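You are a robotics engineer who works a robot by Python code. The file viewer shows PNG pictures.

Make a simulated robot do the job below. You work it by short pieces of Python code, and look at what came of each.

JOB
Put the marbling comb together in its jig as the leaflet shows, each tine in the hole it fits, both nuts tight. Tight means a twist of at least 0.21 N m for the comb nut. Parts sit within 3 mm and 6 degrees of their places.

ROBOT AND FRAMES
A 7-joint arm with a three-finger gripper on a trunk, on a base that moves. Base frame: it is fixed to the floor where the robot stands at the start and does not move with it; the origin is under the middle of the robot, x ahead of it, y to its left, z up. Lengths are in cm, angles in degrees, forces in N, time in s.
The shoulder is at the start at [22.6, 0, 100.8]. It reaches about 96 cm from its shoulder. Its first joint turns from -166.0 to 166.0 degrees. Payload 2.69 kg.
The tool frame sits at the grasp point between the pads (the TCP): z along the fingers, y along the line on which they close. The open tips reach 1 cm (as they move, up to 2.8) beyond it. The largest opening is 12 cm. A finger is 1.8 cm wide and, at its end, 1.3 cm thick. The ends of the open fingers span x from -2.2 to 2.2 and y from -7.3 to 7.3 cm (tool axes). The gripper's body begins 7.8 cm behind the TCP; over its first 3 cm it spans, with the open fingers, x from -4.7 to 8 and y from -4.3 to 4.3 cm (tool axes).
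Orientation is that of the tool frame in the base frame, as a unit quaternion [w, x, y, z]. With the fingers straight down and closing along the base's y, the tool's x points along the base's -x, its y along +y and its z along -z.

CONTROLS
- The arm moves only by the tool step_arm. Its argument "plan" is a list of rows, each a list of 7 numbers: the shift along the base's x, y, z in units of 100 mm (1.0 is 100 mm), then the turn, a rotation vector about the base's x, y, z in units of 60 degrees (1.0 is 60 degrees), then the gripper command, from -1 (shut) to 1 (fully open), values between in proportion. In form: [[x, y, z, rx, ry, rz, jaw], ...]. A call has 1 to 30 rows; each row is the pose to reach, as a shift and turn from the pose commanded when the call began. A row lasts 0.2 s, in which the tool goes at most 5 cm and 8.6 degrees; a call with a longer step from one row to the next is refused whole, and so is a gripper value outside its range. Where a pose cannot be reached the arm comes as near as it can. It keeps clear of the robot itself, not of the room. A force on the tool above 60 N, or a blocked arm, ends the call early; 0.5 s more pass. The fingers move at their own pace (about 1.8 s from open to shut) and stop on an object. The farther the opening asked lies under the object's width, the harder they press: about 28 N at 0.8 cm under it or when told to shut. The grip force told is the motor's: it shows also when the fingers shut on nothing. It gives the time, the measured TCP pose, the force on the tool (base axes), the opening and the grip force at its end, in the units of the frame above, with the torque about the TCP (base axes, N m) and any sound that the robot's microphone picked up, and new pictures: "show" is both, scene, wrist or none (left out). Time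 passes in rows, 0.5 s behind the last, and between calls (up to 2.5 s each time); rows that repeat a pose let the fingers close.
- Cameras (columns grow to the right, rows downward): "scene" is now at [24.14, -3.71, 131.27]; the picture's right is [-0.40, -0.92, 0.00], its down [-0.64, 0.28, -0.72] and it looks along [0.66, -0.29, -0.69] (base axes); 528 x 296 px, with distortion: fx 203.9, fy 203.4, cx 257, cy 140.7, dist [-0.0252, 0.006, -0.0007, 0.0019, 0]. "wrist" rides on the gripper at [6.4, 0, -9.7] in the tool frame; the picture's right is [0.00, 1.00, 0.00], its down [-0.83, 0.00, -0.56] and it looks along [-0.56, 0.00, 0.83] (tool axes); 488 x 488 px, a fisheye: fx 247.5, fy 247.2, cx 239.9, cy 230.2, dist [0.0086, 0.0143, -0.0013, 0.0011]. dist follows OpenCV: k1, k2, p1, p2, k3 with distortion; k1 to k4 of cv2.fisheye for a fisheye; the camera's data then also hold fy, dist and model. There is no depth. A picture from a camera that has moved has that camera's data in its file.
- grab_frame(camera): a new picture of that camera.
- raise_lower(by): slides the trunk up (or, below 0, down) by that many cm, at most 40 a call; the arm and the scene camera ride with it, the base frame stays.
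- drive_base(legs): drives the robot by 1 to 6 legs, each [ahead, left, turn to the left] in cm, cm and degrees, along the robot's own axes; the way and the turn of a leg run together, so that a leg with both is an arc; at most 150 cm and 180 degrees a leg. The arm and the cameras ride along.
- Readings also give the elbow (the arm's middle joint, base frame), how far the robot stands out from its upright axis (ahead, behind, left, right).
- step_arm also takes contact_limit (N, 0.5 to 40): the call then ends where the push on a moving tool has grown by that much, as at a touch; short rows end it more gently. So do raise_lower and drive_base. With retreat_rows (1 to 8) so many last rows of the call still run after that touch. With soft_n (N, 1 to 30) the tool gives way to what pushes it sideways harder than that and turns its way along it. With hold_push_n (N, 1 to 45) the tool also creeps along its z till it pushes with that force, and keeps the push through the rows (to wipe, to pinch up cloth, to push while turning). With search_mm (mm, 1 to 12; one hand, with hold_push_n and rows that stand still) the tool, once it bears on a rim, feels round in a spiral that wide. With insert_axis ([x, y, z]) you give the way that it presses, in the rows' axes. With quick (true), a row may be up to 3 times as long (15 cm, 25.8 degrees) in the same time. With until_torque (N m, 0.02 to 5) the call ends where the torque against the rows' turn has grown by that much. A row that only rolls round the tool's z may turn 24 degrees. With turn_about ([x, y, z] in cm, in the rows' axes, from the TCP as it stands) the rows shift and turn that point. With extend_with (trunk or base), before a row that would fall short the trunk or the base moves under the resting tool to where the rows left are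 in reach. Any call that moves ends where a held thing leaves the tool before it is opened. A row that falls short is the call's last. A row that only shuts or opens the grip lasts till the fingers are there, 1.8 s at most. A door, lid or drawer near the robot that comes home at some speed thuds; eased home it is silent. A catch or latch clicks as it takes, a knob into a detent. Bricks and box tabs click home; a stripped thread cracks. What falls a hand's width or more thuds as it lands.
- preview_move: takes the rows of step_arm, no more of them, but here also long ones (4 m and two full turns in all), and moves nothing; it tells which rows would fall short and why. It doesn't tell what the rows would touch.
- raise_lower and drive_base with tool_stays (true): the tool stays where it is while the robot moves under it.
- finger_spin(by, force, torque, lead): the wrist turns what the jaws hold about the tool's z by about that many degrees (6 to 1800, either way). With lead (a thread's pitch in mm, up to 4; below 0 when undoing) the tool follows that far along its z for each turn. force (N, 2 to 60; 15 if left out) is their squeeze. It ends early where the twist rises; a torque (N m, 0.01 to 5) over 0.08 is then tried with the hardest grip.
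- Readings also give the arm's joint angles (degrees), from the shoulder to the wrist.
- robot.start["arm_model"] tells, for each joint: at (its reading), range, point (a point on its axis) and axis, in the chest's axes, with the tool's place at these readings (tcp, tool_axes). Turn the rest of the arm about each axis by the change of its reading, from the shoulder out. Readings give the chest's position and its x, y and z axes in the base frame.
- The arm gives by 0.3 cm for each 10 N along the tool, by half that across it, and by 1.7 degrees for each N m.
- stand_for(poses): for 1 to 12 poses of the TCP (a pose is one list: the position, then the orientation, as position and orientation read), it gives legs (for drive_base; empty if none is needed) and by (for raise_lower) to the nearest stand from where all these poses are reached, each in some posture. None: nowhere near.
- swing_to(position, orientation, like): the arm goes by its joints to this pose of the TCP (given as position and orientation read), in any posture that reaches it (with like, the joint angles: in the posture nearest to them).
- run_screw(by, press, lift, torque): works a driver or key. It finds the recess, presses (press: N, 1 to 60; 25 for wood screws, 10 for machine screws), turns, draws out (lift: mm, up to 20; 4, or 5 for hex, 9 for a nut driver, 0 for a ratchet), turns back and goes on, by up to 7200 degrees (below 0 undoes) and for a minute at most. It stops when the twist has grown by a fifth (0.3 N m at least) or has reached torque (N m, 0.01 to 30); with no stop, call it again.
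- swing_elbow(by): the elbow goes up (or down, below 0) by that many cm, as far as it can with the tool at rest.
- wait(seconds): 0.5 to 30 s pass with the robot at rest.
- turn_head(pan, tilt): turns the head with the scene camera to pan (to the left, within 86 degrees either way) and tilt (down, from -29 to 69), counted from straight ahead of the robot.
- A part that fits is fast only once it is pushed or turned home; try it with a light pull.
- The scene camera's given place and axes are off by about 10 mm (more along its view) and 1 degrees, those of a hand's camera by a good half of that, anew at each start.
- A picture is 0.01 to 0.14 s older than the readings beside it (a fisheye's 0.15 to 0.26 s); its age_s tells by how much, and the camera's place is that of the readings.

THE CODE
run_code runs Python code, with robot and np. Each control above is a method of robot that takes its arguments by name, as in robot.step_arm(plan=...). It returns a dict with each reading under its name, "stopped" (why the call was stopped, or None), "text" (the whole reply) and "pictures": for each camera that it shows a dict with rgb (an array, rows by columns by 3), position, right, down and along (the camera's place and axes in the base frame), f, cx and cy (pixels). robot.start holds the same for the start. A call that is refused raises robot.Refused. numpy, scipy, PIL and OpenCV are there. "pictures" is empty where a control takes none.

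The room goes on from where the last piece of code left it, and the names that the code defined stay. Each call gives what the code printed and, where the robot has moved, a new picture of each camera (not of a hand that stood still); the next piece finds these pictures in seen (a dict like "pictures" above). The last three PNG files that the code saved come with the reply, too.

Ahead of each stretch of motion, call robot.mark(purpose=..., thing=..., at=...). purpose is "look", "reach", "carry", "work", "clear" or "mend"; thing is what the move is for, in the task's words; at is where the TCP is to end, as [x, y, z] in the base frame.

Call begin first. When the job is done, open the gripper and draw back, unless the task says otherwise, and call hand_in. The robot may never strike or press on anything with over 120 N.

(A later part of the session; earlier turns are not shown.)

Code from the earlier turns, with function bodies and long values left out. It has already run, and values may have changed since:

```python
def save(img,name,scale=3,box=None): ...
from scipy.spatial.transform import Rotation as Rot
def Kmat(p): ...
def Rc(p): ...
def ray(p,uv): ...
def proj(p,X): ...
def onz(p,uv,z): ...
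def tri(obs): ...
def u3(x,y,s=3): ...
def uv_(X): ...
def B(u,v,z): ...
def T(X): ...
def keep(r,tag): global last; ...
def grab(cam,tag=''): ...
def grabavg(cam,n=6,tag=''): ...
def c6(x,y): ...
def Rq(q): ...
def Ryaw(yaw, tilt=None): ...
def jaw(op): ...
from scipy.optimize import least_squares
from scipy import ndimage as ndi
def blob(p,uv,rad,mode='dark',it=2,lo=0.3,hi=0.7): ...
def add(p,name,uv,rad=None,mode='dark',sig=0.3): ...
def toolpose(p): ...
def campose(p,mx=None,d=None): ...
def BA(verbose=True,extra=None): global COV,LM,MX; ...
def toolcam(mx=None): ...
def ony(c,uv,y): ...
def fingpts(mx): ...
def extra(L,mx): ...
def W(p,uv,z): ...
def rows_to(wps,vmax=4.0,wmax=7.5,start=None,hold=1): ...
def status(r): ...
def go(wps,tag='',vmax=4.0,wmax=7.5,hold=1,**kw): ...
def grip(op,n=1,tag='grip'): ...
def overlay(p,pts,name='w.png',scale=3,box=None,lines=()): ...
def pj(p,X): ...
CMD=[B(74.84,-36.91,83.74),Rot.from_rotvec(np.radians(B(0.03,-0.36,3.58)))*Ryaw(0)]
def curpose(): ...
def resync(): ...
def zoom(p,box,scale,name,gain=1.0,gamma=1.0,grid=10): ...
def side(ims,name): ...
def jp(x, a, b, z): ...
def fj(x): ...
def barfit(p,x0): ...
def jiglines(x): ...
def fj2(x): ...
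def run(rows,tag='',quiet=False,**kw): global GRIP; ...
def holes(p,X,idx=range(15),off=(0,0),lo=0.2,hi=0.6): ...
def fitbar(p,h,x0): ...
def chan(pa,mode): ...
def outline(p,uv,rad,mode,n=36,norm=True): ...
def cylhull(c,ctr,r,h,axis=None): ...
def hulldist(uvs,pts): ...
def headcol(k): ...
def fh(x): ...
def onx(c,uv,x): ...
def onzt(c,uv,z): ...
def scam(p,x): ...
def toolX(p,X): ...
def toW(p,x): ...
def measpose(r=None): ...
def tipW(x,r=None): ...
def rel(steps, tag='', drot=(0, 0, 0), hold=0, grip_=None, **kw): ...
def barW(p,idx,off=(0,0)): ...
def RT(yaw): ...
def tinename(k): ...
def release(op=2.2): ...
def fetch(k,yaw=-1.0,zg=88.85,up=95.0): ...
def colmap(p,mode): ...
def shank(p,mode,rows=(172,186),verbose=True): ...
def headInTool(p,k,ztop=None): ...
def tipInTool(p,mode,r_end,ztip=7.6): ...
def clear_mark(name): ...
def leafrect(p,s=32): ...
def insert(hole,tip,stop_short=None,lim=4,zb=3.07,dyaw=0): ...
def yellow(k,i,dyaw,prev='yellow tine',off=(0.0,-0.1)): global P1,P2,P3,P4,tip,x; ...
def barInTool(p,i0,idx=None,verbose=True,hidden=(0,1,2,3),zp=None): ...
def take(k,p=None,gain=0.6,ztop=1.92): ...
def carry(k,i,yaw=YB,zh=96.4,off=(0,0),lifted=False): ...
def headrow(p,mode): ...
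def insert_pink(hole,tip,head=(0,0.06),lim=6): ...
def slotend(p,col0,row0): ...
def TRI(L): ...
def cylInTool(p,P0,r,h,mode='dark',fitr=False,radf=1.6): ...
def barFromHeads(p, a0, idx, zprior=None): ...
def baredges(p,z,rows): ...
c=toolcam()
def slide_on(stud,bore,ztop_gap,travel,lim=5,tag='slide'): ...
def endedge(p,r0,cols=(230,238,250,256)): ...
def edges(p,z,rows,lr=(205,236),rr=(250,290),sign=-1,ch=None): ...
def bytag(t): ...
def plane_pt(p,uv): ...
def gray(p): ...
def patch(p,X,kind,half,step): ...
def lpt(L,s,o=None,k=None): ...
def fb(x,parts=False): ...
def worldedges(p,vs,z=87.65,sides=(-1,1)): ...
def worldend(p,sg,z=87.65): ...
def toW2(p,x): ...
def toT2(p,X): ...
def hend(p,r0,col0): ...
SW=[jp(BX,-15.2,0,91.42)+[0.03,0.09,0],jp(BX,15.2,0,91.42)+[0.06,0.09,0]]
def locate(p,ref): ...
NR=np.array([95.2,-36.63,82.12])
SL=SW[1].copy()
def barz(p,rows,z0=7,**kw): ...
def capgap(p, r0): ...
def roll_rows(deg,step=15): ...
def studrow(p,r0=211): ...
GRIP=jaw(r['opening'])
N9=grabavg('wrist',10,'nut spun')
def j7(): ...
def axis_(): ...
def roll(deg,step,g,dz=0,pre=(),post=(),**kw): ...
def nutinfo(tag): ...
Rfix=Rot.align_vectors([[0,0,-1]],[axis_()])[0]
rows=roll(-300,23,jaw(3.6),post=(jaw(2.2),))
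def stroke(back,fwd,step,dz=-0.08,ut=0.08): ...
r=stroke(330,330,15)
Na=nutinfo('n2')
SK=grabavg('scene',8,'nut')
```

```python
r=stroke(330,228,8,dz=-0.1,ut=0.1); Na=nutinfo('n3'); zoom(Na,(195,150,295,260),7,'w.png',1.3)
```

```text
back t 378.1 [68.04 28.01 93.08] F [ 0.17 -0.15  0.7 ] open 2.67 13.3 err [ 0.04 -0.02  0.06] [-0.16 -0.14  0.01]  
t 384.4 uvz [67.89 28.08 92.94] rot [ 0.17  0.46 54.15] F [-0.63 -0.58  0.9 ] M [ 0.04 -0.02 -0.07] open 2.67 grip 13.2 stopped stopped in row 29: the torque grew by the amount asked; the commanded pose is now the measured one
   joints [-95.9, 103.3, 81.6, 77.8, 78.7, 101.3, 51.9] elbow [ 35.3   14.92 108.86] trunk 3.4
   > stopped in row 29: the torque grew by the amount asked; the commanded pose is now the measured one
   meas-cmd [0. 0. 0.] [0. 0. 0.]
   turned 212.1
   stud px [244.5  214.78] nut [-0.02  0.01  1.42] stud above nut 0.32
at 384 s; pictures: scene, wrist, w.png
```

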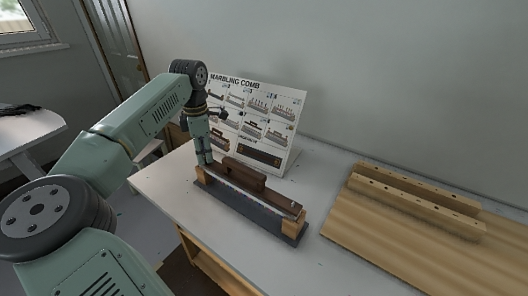

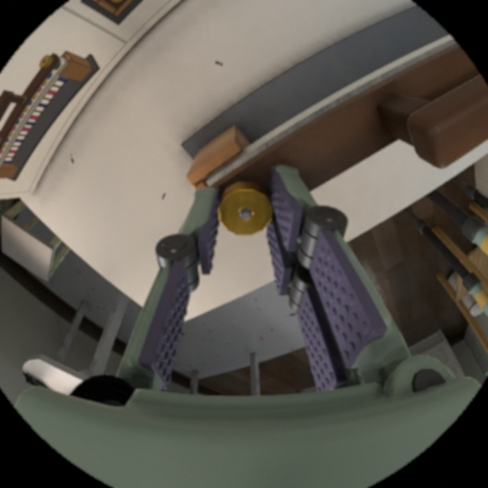

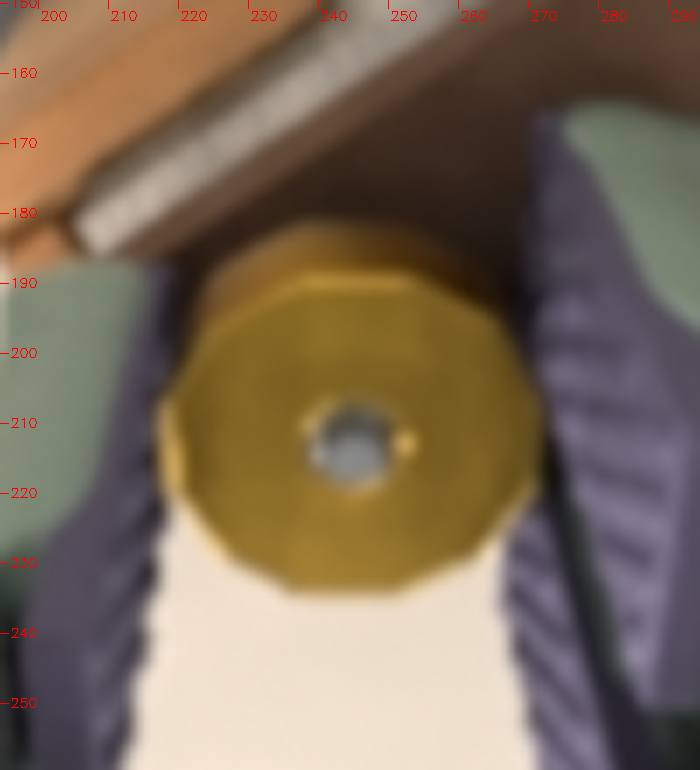

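```python
print(last['text'])
robot.mark(purpose='work',thing='comb nut',at=list(last['position']))
r=keep(robot.finger_spin(by=100,force=25,torque=0.28,lead=1.0),'tighten'); print(r['text']); resync(); GRIP=jaw(r['opening'])
Nb=nutinfo('tight'); zoom(Nb,(195,150,295,260),7,'w.png',1.3)
```

```text
time: 384.4
position: [73.47, 0.09, 92.94]
orientation: [0.001, 0.874, -0.487, -0.004]
contact_force: [-0.8, -0.3, 0.9]
ft_torque: [0.03, -0.03, -0.07]
opening: 2.67
grasp_force: 13.2
joint angles: [-95.9, 103.3, 81.6, 77.8, 78.7, 101.3, 51.9]
elbow: [38.32, 0.34, 108.86]
joints allow a turn about the tool's z of: [120.0, -170.0]
trunk travel left (down, up): [-57.9, 3.4]
robot x, y, heading: [3.88, -23.89, -22.5]
stands out: [63.0, 30.6, 53.1, 30.6]
chest position: [15.76, -28.28, 100.16]
chest axes: [[0.924, -0.3824, 0.0], [0.3824, 0.924, -0.0001], [0.0, 0.0001, 1.0]]
head pan, tilt: [35.0, 36.1]
stopped in row 29: the torque grew by the amount asked; the commanded pose is now the measured one
time: 395.1
position: [73.47, -0.05, 92.85]
orientation: [-0.002, 0.778, -0.628, -0.003]
contact_force: [0.6, -1.3, -0.1]
mean force: [-0.11, -0.32, 0.26]
ft_torque: [0.02, -0.06, 0.04]
opening: 4.09
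grasp_force: 0.1
joint angles: [-96.1, 102.6, 80.7, 78.3, 79.7, 101.6, 71.0]
elbow: [38.24, 0.43, 108.56]
trunk travel left (down, up): [-57.9, 3.4]
robot x, y, heading: [3.89, -23.9, -22.5]
stands out: [61.2, 30.6, 52.9, 30.6]
chest position: [15.76, -28.28, 100.16]
chest axes: [[0.924, -0.3824, 0.0], [0.3824, 0.924, 0.0], [0.0, 0.0, 1.0]]
head pan, tilt: [35.0, 36.1]
fingers rolled: 11.0
strokes: 2
stopped: the twist at the wrist rose to the torque asked for
   stud px [245.13 215.85] nut [-0.12  0.01  1.41] stud above nut 0.25
at 395 s; pictures: scene, wrist, w.png
```

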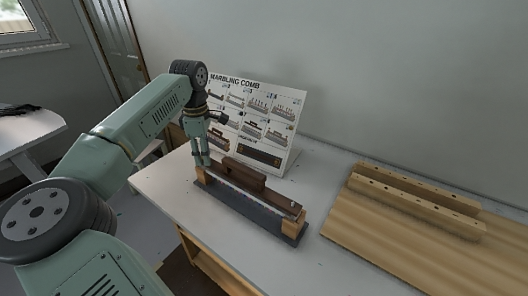

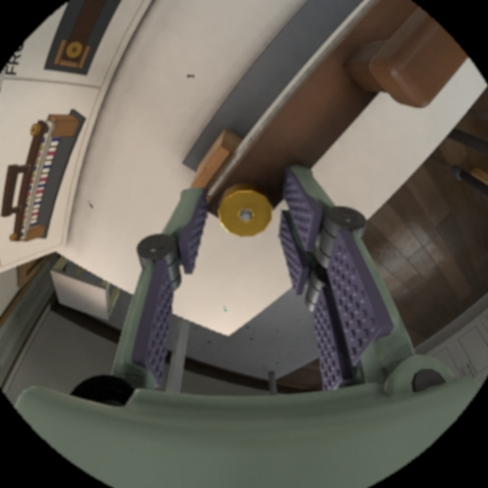

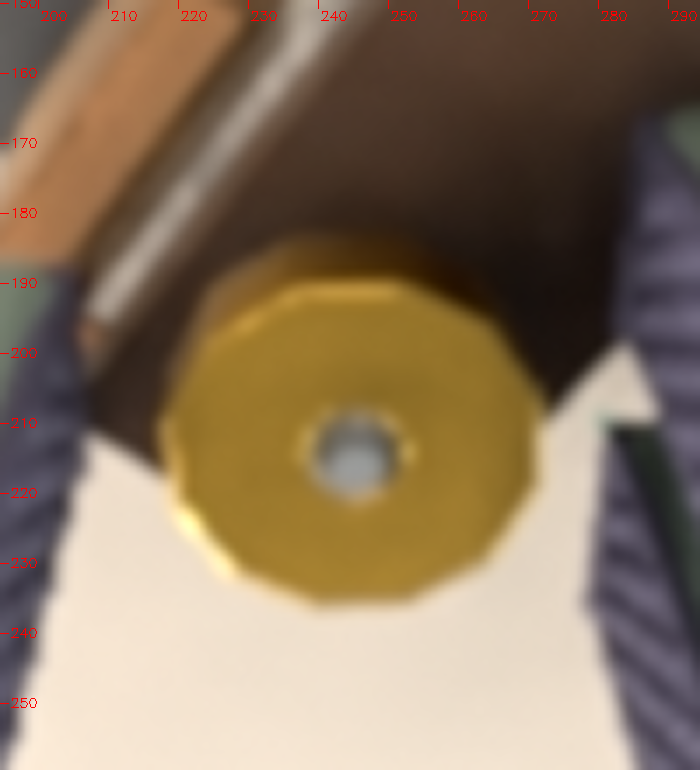

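```python
RB=Rot.identity(); PB=np.zeros(3)
p0=T(CMD[0]); robot.mark(purpose='clear',thing='comb nut',at=list(B(p0[0],p0[1],97)))
yaw0=T(np.degrees((CMD[1]*Ryaw(0).inv()).as_rotvec()))[2]; print(yaw0)
go([((p0[0],p0[1],96.5),CMD[1],jaw(4.0),2.2)],'up',hold=0,quiet=True)
robot.mark(purpose='reach',thing='second comb nut',at=list(B(94.7,-36.63,84.1)))
wps=[((76,22,99),RT(yaw0+6),jaw(4.0)),((79,-2,98),RT(65),jaw(4.0)),((94,-35,93),RT(88.85),jaw(3.8)),((94.7,-36.63,89.6),RT(88.85),jaw(3.8),1.4)]
print(robot.preview_move(plan=rows_to(wps+[((94.7,-36.63,84.1),RT(88.85),0,2)],vmax=4.5))['text'])
go(wps,'to nut R',vmax=4.5,hold=3)
M1=grabavg('wrist',8,'nutR hover'); overlay(M1,[NR],'w.png',4,(130,60,360,300),[[(92.2,-42,85.65),(92.45,-30,85.65)],[(97.0,-42,85.65),(97.25,-30,85.65)]])
```

```text
34.57905350024142
up t 396.2 [67.92 28.02 96.37] F [ 0.58 -0.09 -0.3 ] open 4.09 0.1 err [-0.03  0.06 -0.13] [-0.14 -0.08  0.  ]  
every row is in reach
t 400.9 uvz [ 94.76 -36.7   89.7 ] rot [ 0.32 -0.21 89.08] F [-0.29 -0.06 -0.11] M [ 0.02 -0.   -0.03] open 3.76 grip 0.1 stopped None
   joints [-20.3, 107.3, 93.9, 70.1, 72.6, 92.6, -48.8] elbow [ 69.13 -11.68 110.63] trunk 3.4
   meas-cmd [ 0.06 -0.07  0.1 ] [0.34 0.06 0.23]
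at 401 s; pictures: scene, wrist, w.png
```

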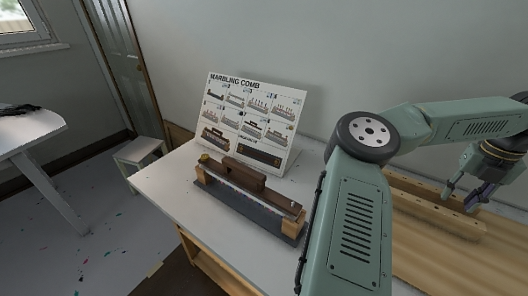

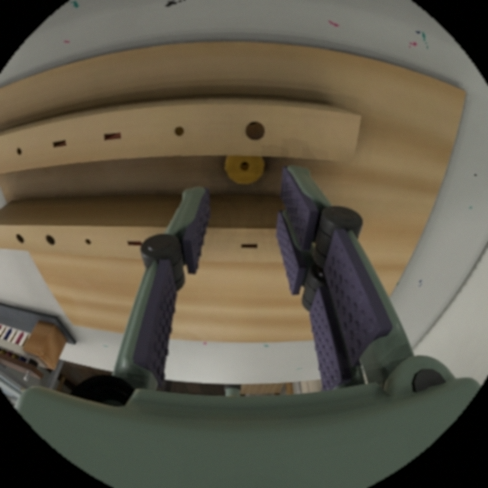

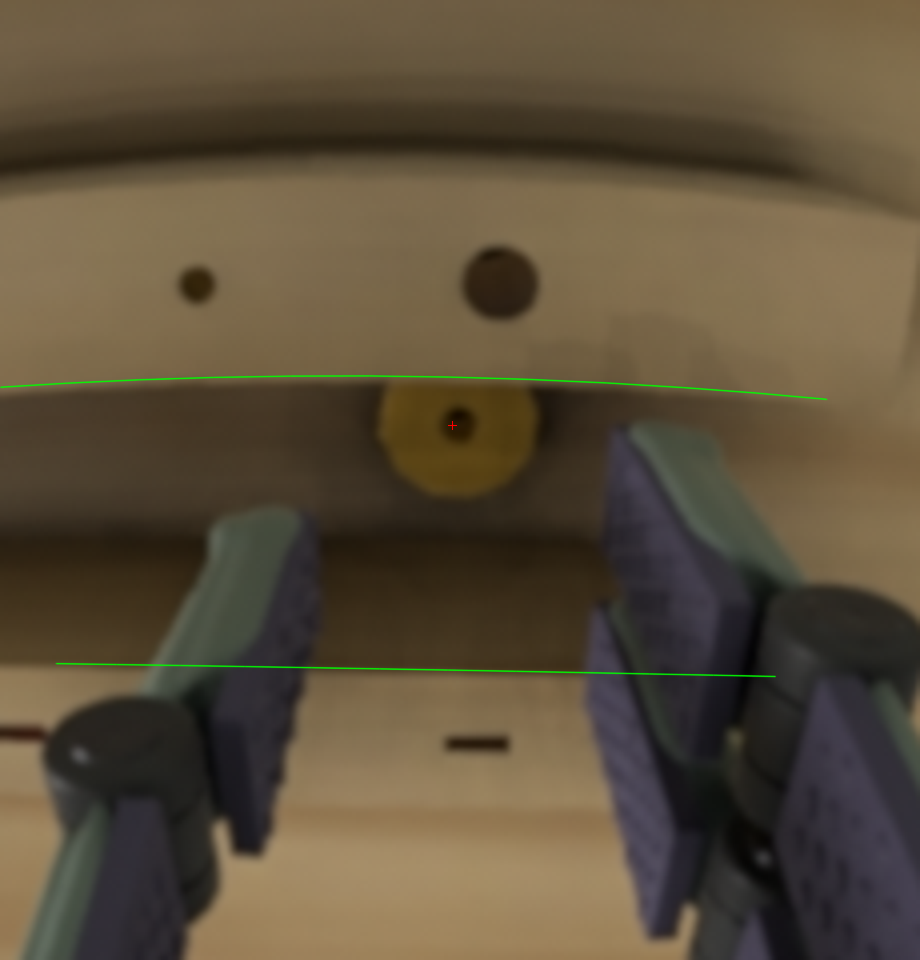

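```python
print(CMD[0], T(CMD[0]), GRIP)
print(last['text'])
zoom(M1,(120,60,370,310),4,'m1.png')
```

```text
[ 73.6  -69.95  89.6 ] [ 94.7  -36.63  89.6 ] -0.3666666666666667
time: 400.9
position: [73.62, -70.04, 89.7]
orientation: [-0.003, 0.979, -0.202, 0.0]
contact_force: [-0.6, 0.4, -0.6]
mean force: [-0.29, 0.05, -0.11]
ft_torque: [0.02, -0.01, -0.03]
opening: 3.76
grasp_force: 0.1
joint angles: [-20.3, 107.3, 93.9, 70.1, 72.6, 92.6, -48.8]
elbow: [59.46, -37.14, 110.63]
joints allow a turn about the tool's z of: [220.0, -130.0]
trunk travel left (down, up): [-57.9, 3.4]
robot x, y, heading: [3.89, -23.9, -22.5]
stands out: [90.7, 30.6, 30.6, 30.6]
chest position: [15.76, -28.28, 100.12]
chest axes: [[0.924, -0.3824, 0.0], [0.3824, 0.924, 0.0], [0.0, 0.0, 1.0]]
head pan, tilt: [35.0, 36.1]
at 401 s; pictures: m1.png
```

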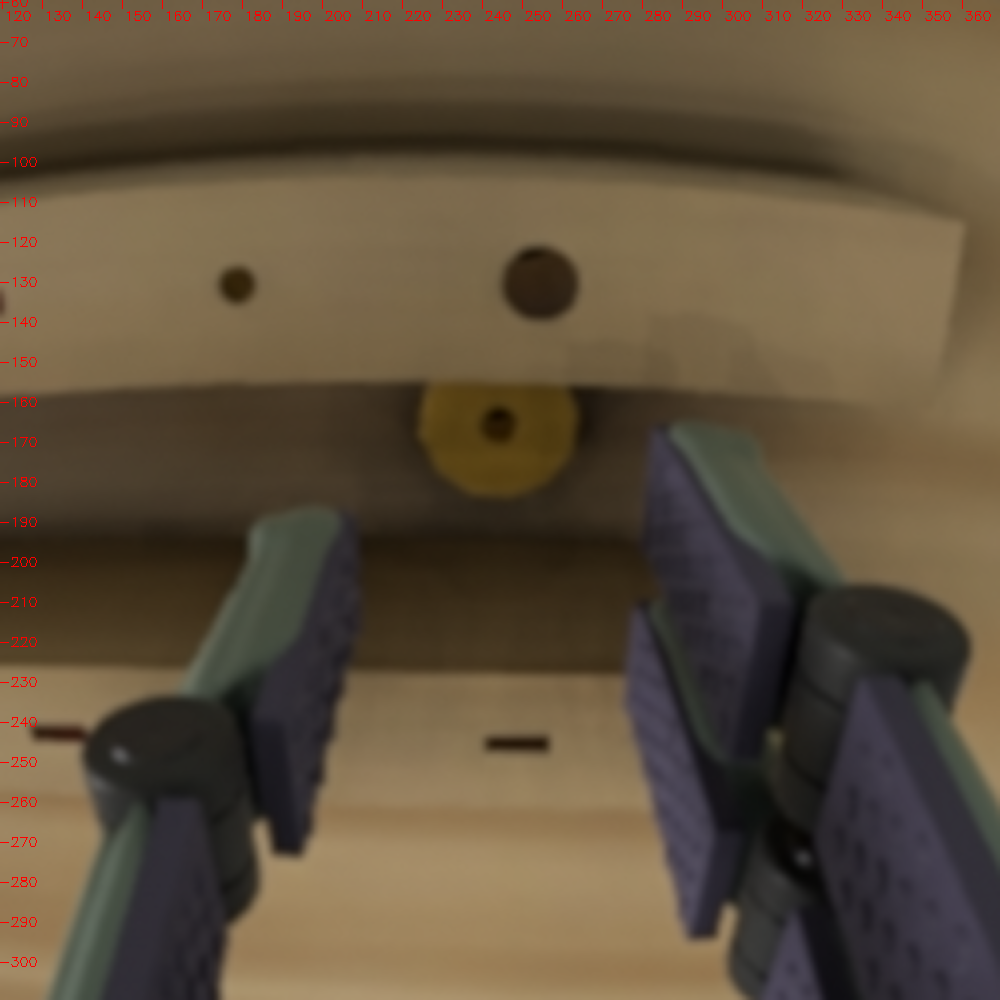

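```python
g=M1['avg'].mean(2)
def hedge(g,x,y0,y1,sgn):
    ys=np.arange(y0,y1,0.1); pr=np.mean([ndi.map_coordinates(g,[ys,ys*0+x+k],order=3) for k in(-1,0,1)],0); d=sgn*np.gradient(ndi.gaussian_filter1d(pr,5)); return ys[np.argmax(d)]
zt=89.6-85.65
for x in (130,150,170,190,210,275,290,320):
    y=hedge(g,x,150,163,-1); print('back',x,round(y,1),onzt(c,[(x,y)],zt)[0])
for x in (125,140,160,212,230,250,270):
    y=hedge(g,x,221,232,1); print('front',x,round(y,1),onzt(c,[(x,y)],zt)[0])
for x in (130,150,170,215,230,250,270):
    y=hedge(g,x,188,200,-1); print('front foot',x,round(y,1),onzt(c,[(x,y)],89.6-80.87)[0])
b=blob(M1,(244.2,165.8),8); print(b,onzt(c,[b],89.6-82.12))
o=outline(M1,b,27,'gold',72,norm=False); o=o[o[:,1]>157]; A=onzt(c,o,89.6-82.12)
q=least_squares(lambda x:np.hypot(A[:,0]-x[0],A[:,1]-x[1])-x[2],[0,0,1.4],loss='cauchy',f_scale=0.03).x; print(q)
# finger tip corners
for nm,uv in [('R1 tip +x',(284,166)),('R2 tip +x',(279,210.5)),('R2 tip -x',(276,236)),('L tip +x',(205,187)),('L tip -x',(210,213))]:
    print(nm,onzt(c,[uv],2.75)[0])
zoom(M1,(200,135,290,205),10,'m1.png',gain=2)
```

```text
back 130 158.0 [ 2.32 -6.62  3.95]
back 150 156.6 [ 2.33 -5.36  3.95]
back 170 155.9 [ 2.31 -4.16  3.95]
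back 190 155.4 [ 2.31 -3.02  3.95]
back 210 154.9 [ 2.32 -1.91  3.95]
back 275 156.4 [2.29 1.66 3.95]
back 290 157.0 [2.3  2.5  3.95]
back 320 159.2 [2.28 4.26 3.95]
front 125 226.0 [-2.38 -7.97  3.95]
front 140 226.2 [-2.39 -6.84  3.95]
front 160 226.8 [-2.42 -5.42  3.95]
front 212 227.3 [-2.42 -1.97  3.95]
front 230 227.9 [-2.45 -0.82  3.95]
front 250 228.1 [-2.45  0.45  3.95]
front 270 228.1 [-2.43  1.73  3.95]
front foot 130 190.2 [-1.89 -9.4   8.73]
front foot 150 189.3 [-1.87 -7.56  8.73]
front foot 170 189.2 [-1.9  -5.83  8.73]
front foot 215 193.0 [-2.26 -2.16  8.73]
front foot 230 189.7 [-1.96 -0.96  8.73]
front foot 250 192.1 [-2.15  0.63  8.73]
front foot 270 190.9 [-2.01  2.23  8.73]
[244.2  165.56] [[0.5  0.08 7.48]]
[0.49 0.08 1.38]
R1 tip +x [2.15 1.97 2.75]
R2 tip +x [-0.46  1.95  2.75]
R2 tip -x [-2.2   1.95  2.75]
L tip +x [ 0.9  -2.09  2.75]
L tip -x [-0.68 -1.9   2.75]
at 401 s; pictures: m1.png
```

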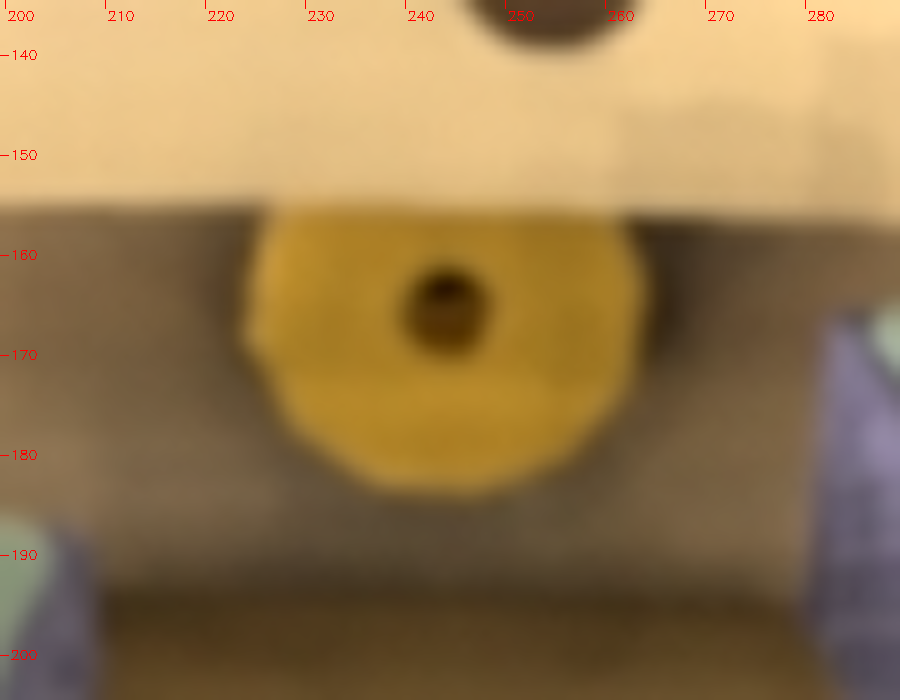

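```python
robot.mark(purpose='reach',thing='second comb nut',at=[float(v) for v in B(94.65,-36.7,84.05)])
R0=CMD[1]
r=go([((94.65,-36.69,87.6),R0,GRIP,1.0),((94.65,-36.69,84.05),R0,GRIP,0.5)],'down',hold=2,contact_limit=3)
M2=grabavg('wrist',6,'M2'); zoom(M2,(120,100,370,350),4,'m2.png',gain=1.6)
```

```text
t 404.0 uvz [ 94.66 -36.71  84.17] rot [ 0.49 -0.18 89.08] F [ 0.05 -0.28  0.13] M [-0.01 -0.01 -0.02] open 3.76 grip 0.2 stopped None
   joints [-20.9, 103.4, 96.6, 72.9, 75.4, 88.0, -50.1] elbow [ 69.19 -10.93 108.21] trunk 3.4
   meas-cmd [ 0.01 -0.02  0.12] [0.43 0.2  0.23]
at 404 s; pictures: scene, wrist, m2.png
```

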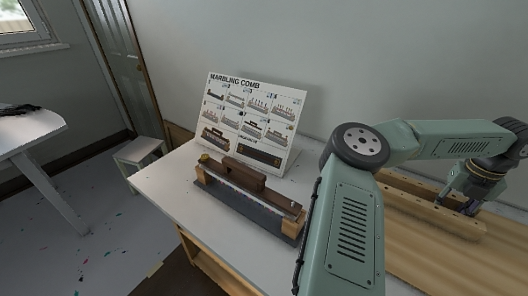

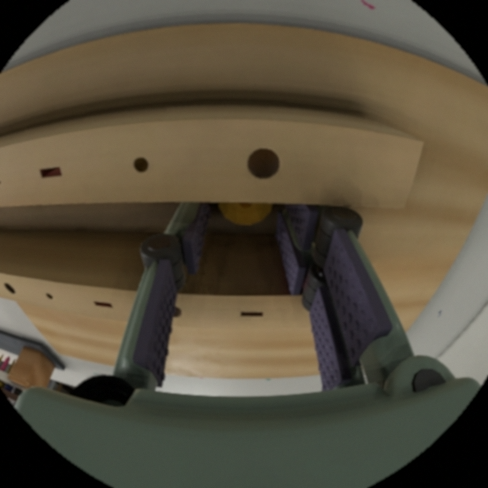

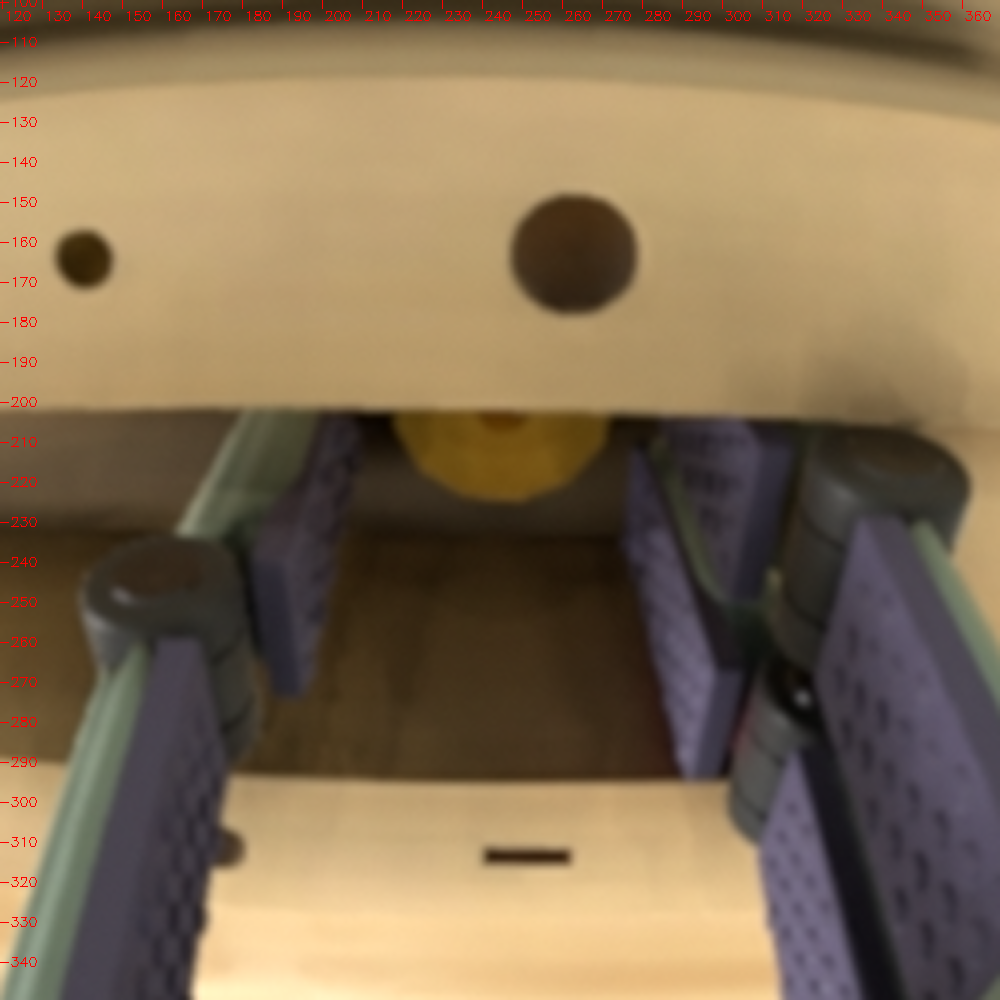

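```python
for z in (-1.7,-1.6,-1.5,-1.4): print(z,onzt(c,[(245,202.7),(245,294.6)],z)[:,0], onzt(c,[(262.6,163)],z), onzt(c,[(254,130.3)],z+5.55))
r=grip(1.9)
M3=grabavg('wrist',6,'M3'); zoom(M3,(170,150,320,300),6,'m3.png',gain=1.8)
```

```text
-1.7 [ 2.29 -2.35] [[ 3.73  0.39 -1.7 ]] [[3.73 0.44 3.85]]
-1.6 [ 2.24 -2.47] [[ 3.69  0.4  -1.6 ]] [[3.72 0.45 3.95]]
-1.5 [ 2.19 -2.58] [[ 3.66  0.41 -1.5 ]] [[3.7  0.45 4.05]]
-1.4 [ 2.14 -2.69] [[ 3.63  0.42 -1.4 ]] [[3.68 0.46 4.15]]
t 405.0 uvz [ 94.66 -36.7   84.17] rot [ 0.49 -0.18 89.08] F [0.23 0.17 0.2 ] M [ 0.02 -0.   -0.02] open 2.77 grip 22.4 stopped None
   joints [-20.9, 103.4, 96.6, 72.9, 75.4, 88.0, -50.1] elbow [ 69.19 -10.93 108.21] trunk 3.4
   meas-cmd [ 0.01 -0.01  0.12] [0.43 0.2  0.23]
at 405 s; pictures: scene, wrist, m3.png
```

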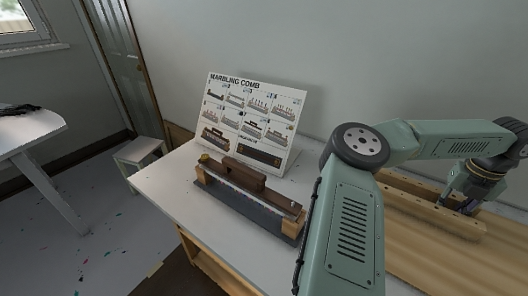

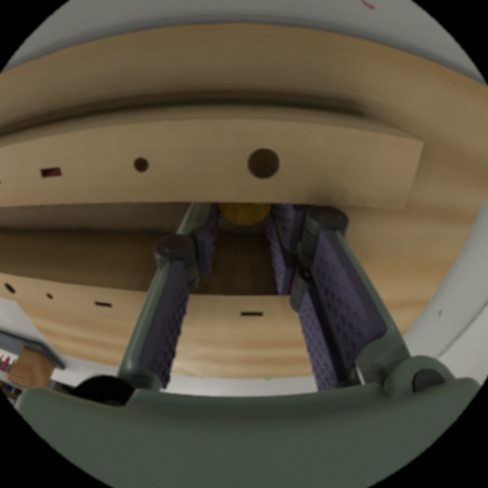

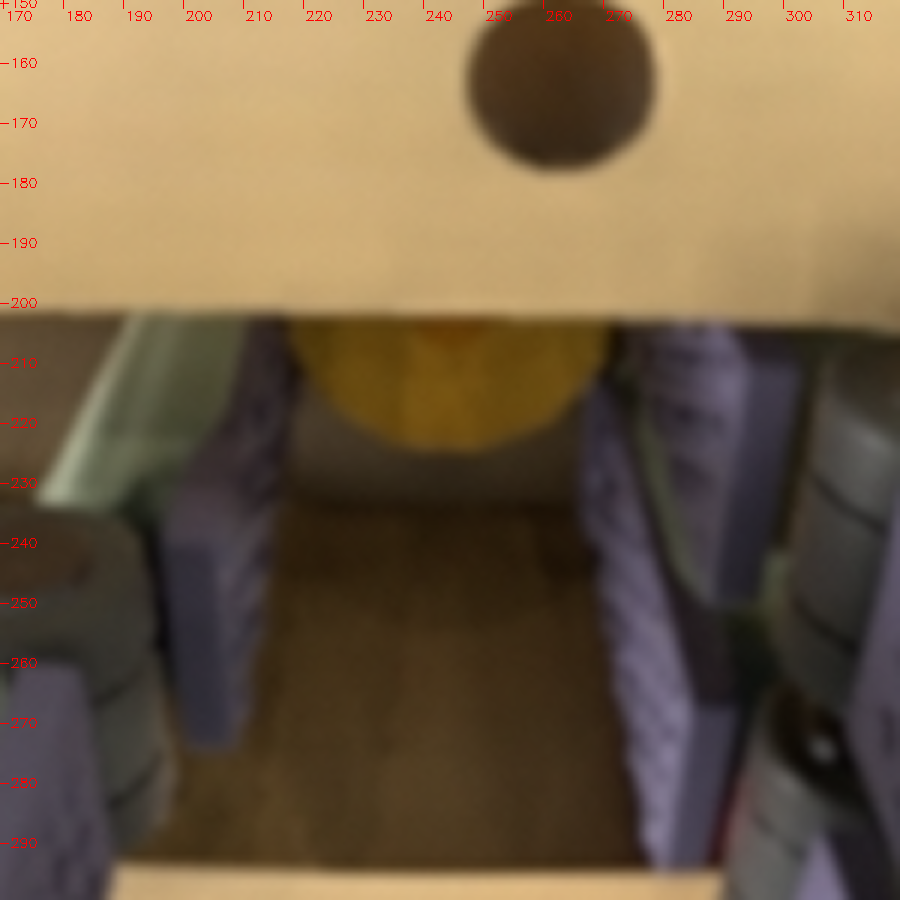

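```python
robot.mark(purpose='carry',thing='second comb nut',at=[float(v) for v in B(67.7,-2.24,96.0)])
r=go([((94.65,-36.69,86.0),R0,GRIP,1.0),((94.65,-36.69,91.0),R0,GRIP,1.8)],'lift',hold=1)
M4=grabavg('wrist',8,'M4'); zoom(M4,(195,155,295,255),9,'m4.png',gain=1.6)
b=blob(M4,(244,199),11); print(b,[onzt(c,[b],z)[0] for z in (1.9,1.95,2.0)])
```

```text
t 406.9 uvz [ 94.68 -36.7   91.05] rot [ 0.49 -0.18 89.08] F [-0.34  0.29 -1.3 ] M [-0.01 -0.01  0.04] open 2.77 grip 22.2 stopped None
   joints [-19.9, 108.3, 93.3, 69.1, 71.8, 93.7, -48.4] elbow [ 68.59 -11.6  111.44] trunk 3.4
   meas-cmd [ 0.03 -0.01  0.05] [0.43 0.2  0.23]
[244.52 201.93] [array([ 0.47, -0.02,  1.9 ]), array([ 0.44, -0.02,  1.95]), array([ 0.42, -0.02,  2.  ])]
at 407 s; pictures: scene, wrist, m4.png
```

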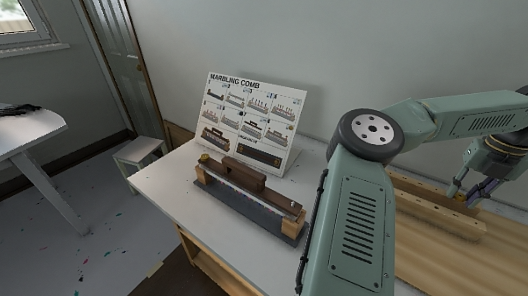

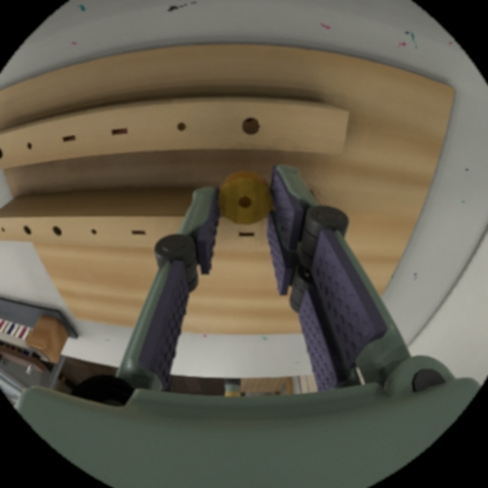

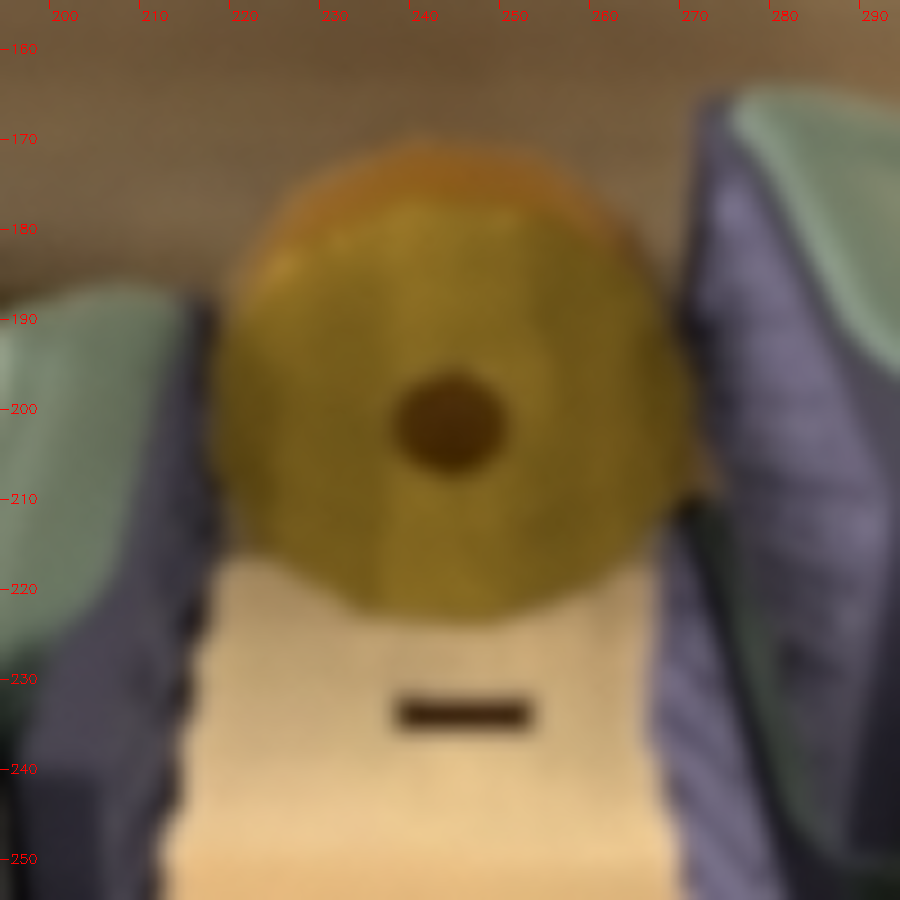

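```python
S=grabavg('scene',4,'S'); zoom(S,(170,60,340,260),5,'s.png')
print(W(S,[(283,177)],80.0), W(S,[(196,140)],80.0))
print(SW)
NT=np.array([0.45,-0.02])
Rn=Ryaw(90)
def tcp_for(stud,R,off): 
    o=T(R.apply([off[0],off[1],0])); return np.array(stud[:2])-o[:2]
P=tcp_for(SW[0],Rn,NT); print(P)
rows=rows_to([((90,-31,97),Rn,GRIP),((76,-12,101),Rn,GRIP),((P[0],P[1],100),Rn,GRIP)],4.0,7.5,hold=1)
print(len(rows)); print(robot.preview_move(plan=rows)['text'])
```

```text
[[ 93.17 -38.41  80.  ]] [[ 94.2  -27.82  80.  ]]
[array([67.71, -2.24, 91.42]), array([68.06, 28.16, 91.42])]
[67.26 -2.26]
15
every row is in reach
at 407 s; pictures: scene, wrist, s.png
```

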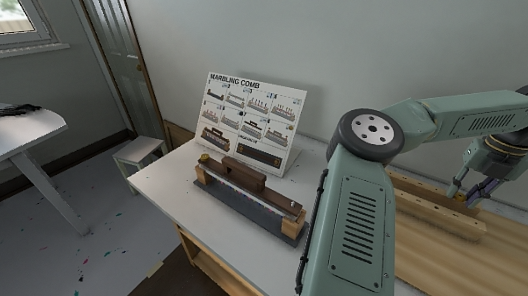

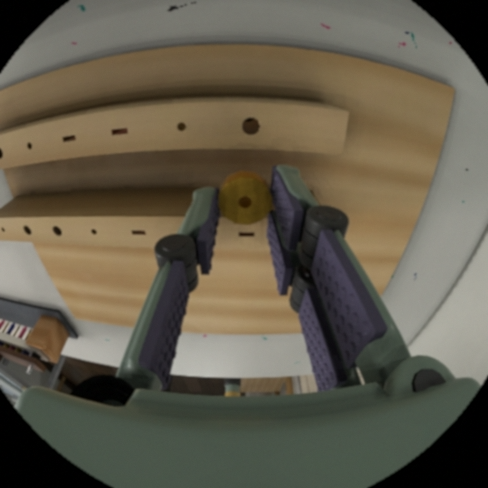

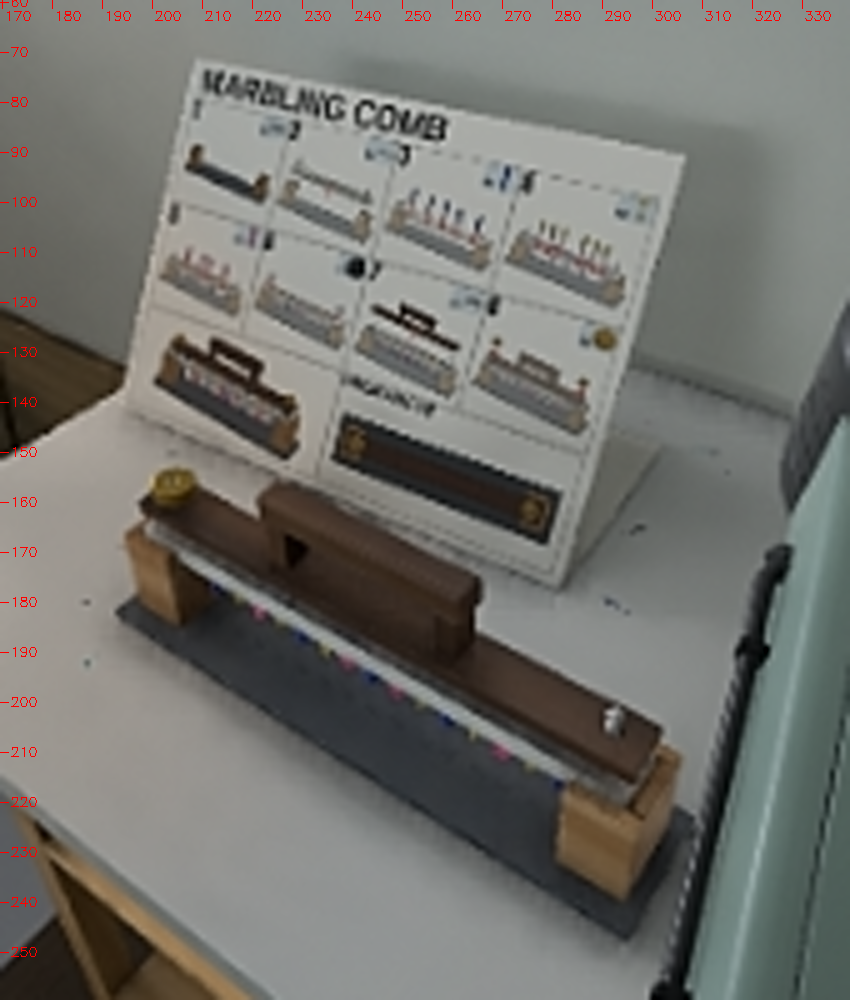

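```python
print(T(onz(S,[(281,177),(194,142),(301,149)],80.0)), T(onz(S,[(292,202)],91.42)))
for z in (100,105,110): print(z,T(onz(S,[(306,90.5)],z)))
```

```text
[[ 82.16   7.31  80.  ]
 [ 78.65  48.18  80.  ]
 [100.58   8.36  80.  ]] [[66.48 -3.69 91.42]]
100 [[112.12  14.32 100.  ]]
105 [[100.32   9.83 105.  ]]
110 [[ 88.52   5.35 110.  ]]
at 407 s; pictures: none, as the robot has not moved
```

```python
robot.mark(purpose='carry',thing='second comb nut',at=[float(v) for v in B(P[0],P[1],93.6)])
r=go([((90,-31,97),Rn,GRIP),((76,-12,101),Rn,GRIP),((P[0],P[1],100.5),Rn,GRIP,3.0)],'carry',hold=3)
M5=grabavg('wrist',8,'M5'); zoom(M5,(150,110,310,260),6,'m5.png',gain=1.6)
print(proj(c,[0.45,-0.02,100.5-91.42]))
```

```text
t 410.5 uvz [ 67.28  -2.16 100.38] rot [ 0.11 -0.07 90.25] F [-0.05  0.38 -0.38] M [-0.03 -0.04 -0.01] open 2.77 grip 27.6 stopped None
   joints [-93.0, 107.8, 62.0, 117.1, 60.5, 105.1, -32.6] elbow [ 36.62  13.91 112.79] trunk 3.4
   meas-cmd [ 0.02  0.1  -0.12] [0.11 0.02 0.25]
[[242.43 159.48]]
at 411 s; pictures: scene, wrist, m5.png
```

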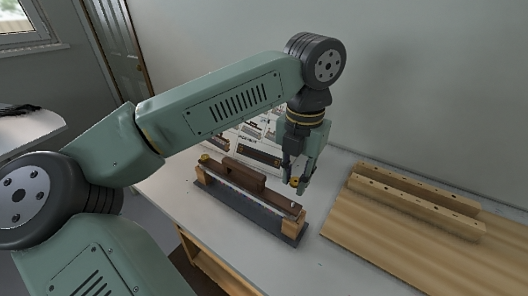

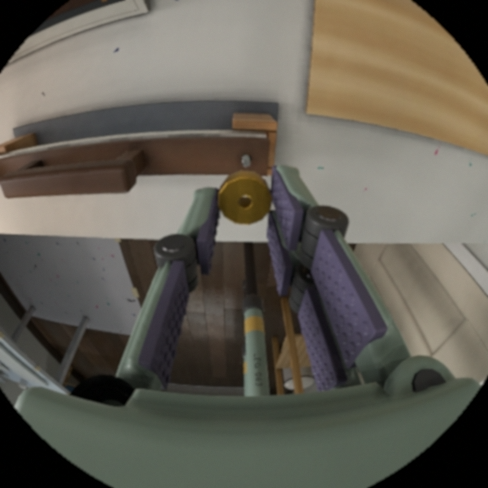

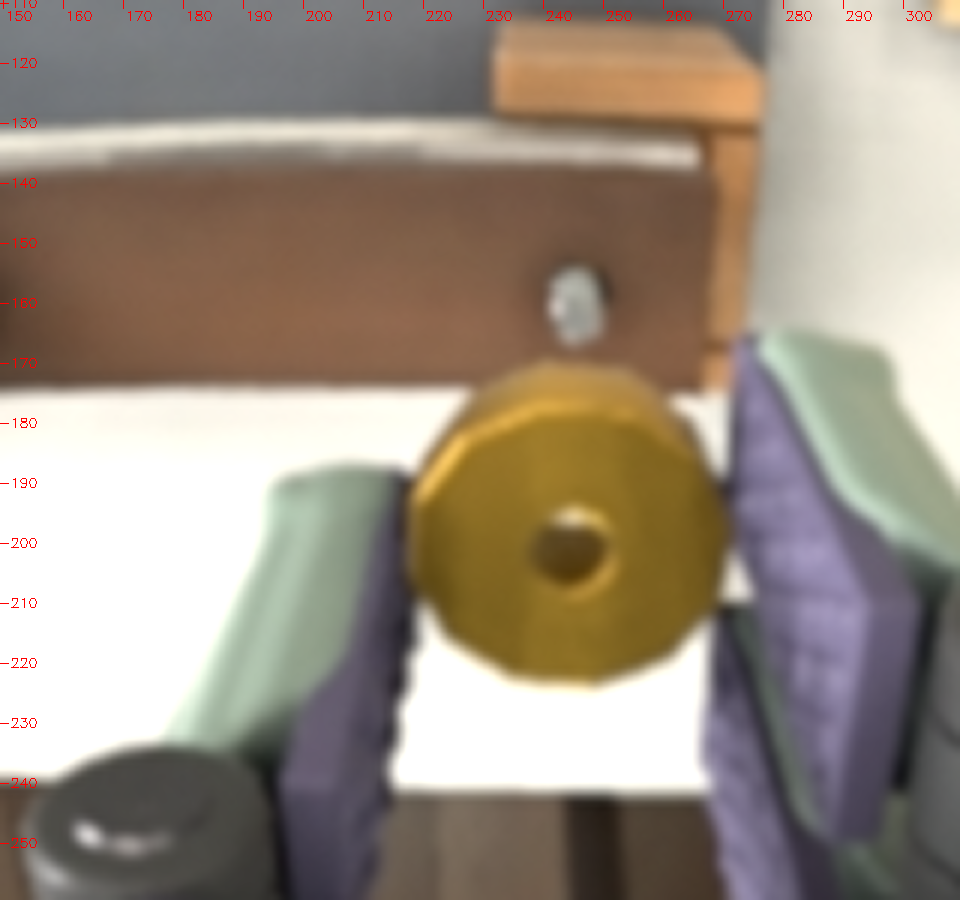

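```python
zoom(M5,(220,125,280,185),16,'m5.png',gain=1.5)
g=M5['avg'].mean(2)
for z in (10.4,10.6,10.8):
    for x in (160,180,200,220):
        y1=hedge(g,x,169,180,1); y0=hedge(g,x,134,143,-1); A=onzt(c,[(x,y0),(x,y1)],z); print(z,x,round(y0,1),round(y1,1),A[:,0],A[0,1], 'mid',A[:,0].mean().round(2),'w',(A[0,0]-A[1,0]).round(2))
a=M5['avg']; f=a[...,2]
print(np.round(f[150:172,238:254]).astype(int))
print(onzt(c,[(245.3,163.3)],9.08), onzt(c,[(245.3,157)],10.58))
```

```text
10.4 160 137.2 174.8 [ 2.07 -1.25] -6.719008216061562 mid 0.41 w 3.33
10.4 180 134.8 174.1 [ 2.19 -1.24] -5.022056538505103 mid 0.47 w 3.43
10.4 200 134.9 174.3 [ 2.12 -1.29] -3.3963037904701974 mid 0.42 w 3.41
10.4 220 136.0 174.3 [ 2.01 -1.29] -1.8041585044875281 mid 0.36 w 3.3
10.6 160 137.2 174.8 [ 2.03 -1.33] -6.783456323059228 mid 0.35 w 3.36
10.6 180 134.8 174.1 [ 2.14 -1.32] -5.069182793993821 mid 0.41 w 3.46
10.6 200 134.9 174.3 [ 2.08 -1.36] -3.42683496663864 mid 0.36 w 3.44
10.6 220 136.0 174.3 [ 1.96 -1.37] -1.818437653807349 mid 0.3 w 3.34
10.8 160 137.2 174.8 [ 1.99 -1.41] -6.847904430056893 mid 0.29 w 3.4
10.8 180 134.8 174.1 [ 2.1  -1.39] -5.11630904948254 mid 0.36 w 3.5
10.8 200 134.9 174.3 [ 2.04 -1.44] -3.457366142807083 mid 0.3 w 3.48
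10.8 220 136.0 174.3 [ 1.92 -1.45] -1.8327168031271694 mid 0.24 w 3.37
[[ 43  42  42  41  40  40  40  40  39  39  39  38  40  39  40  40]
 [ 43  42  41  40  39  38  39  39  38  38  38  38  38  39  40  40]
 [ 42  41  40  39  38  38  37  37  37  37  36  37  38  38  39  39]
 [ 42  40  40  39  38  38  37  38  39  38  37  36  36  37  38  39]
 [ 41  40  39  40  41  45  51  54  55  50  42  35  33  36  38  38]
 [ 40  40  39  42  48  61  74  80  79  70  55  39  31  34  38  38]
 [ 40  38  40  49  66  82  92  97  95  87  70  48  32  32  37  38]
 [ 39  38  42  58  82  98 104 104 102  96  82  59  36  30  35  36]
 [ 39  38  41  59  86 102 107 106 103 100  90  68  41  30  33  36]
 [ 39  38  43  64  91 104 103 100 100  99  92  72  46  32  33  36]
 [ 40  39  45  73 103 111 101  94  95  96  91  75  52  37  36  36]
 [ 41  40  47  75 106 112 100  92  92  94  91  78  58  43  38  38]
 [ 42  41  46  68  95 103  96  91  91  92  90  81  62  46  39  38]
 [ 43  41  45  57  76  88  91  91  92  91  90  82  64  47  40  38]
 [ 43  42  44  50  64  80  90  93  92  91  89  80  63  47  40  39]
 [ 43  43  44  48  59  77  91  95  91  86  82  72  58  46  41  40]
 [ 44  43  44  45  53  68  82  87  81  74  68  59  50  43  42  42]
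 [ 44  43  44  44  47  55  65  69  65  58  53  48  45  44  43  42]
 [ 44  43  44  44  44  46  50  53  51  48  44  43  42  42  43  43]
 [ 44  45  48  48  47  46  46  47  47  45  43  41  41  42  42  43]
 [ 48  51  54  56  53  51  50  50  50  50  48  46  45  46  47  47]
 [ 54  56  57  57  56  54  53  54  55  54  53  52  52  53  54  54]]
[[0.14 0.21 9.08]] [[ 0.2   0.24 10.58]]
at 411 s; pictures: m5.png
```

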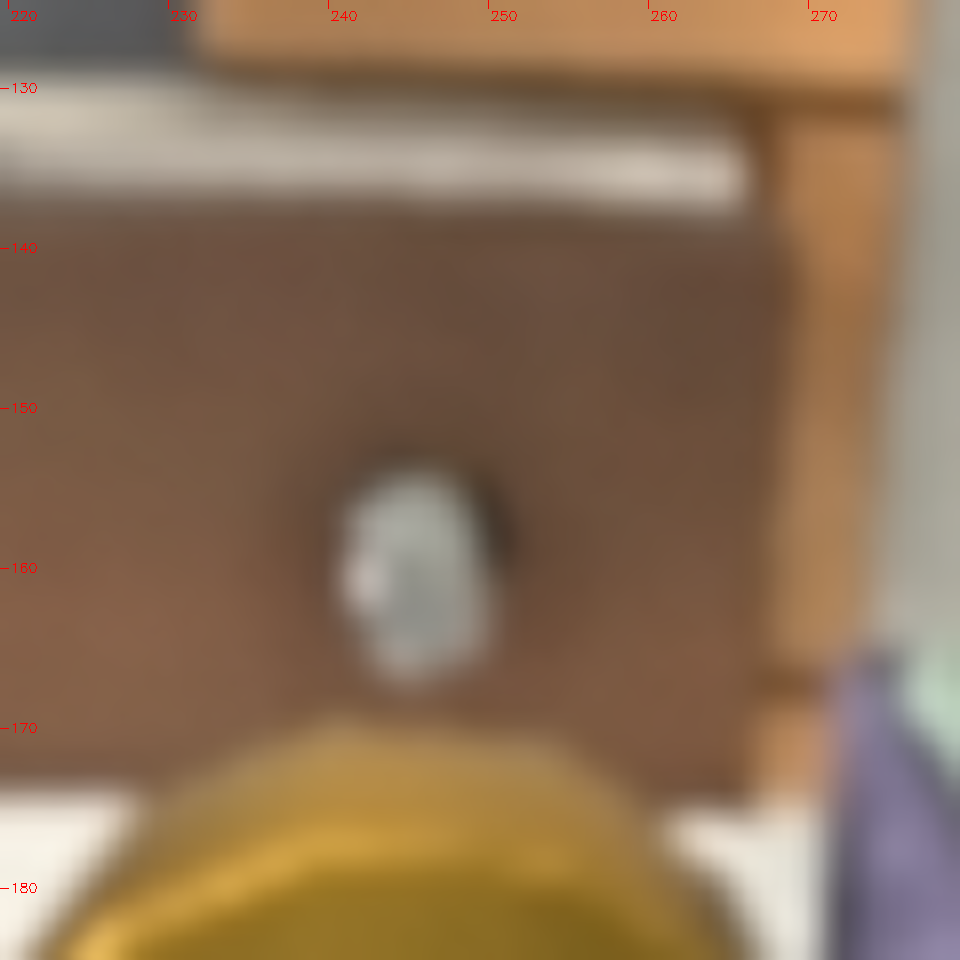

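```python
st5=onzt(c,[(245.5,163.4)],9.08)[0]; print(st5)
d=T(CMD[1].apply([st5[0]-0.03-NT[0],st5[1]-NT[1],0])); print(d)
P1=P+d[:2]
r=go([((P1[0],P1[1],98.0),Rn,GRIP,1.2),((P1[0],P1[1],95.6),Rn,GRIP,1.0)],'hover',hold=3,quiet=True)
M6=grabavg('wrist',8,'M6'); zoom(M6,(150,110,310,260),6,'m6.png',gain=1.6)
```

```text
[0.13 0.22 9.08]
[-0.35 -0.24  0.  ]
hover t 412.4 [66.91 -2.5  95.52] F [ 0.06 -0.15 -0.52] open 2.77 27.4 err [-0.01  0.   -0.08] [0.11 0.02 0.25]
at 412 s; pictures: scene, wrist, m6.png
```

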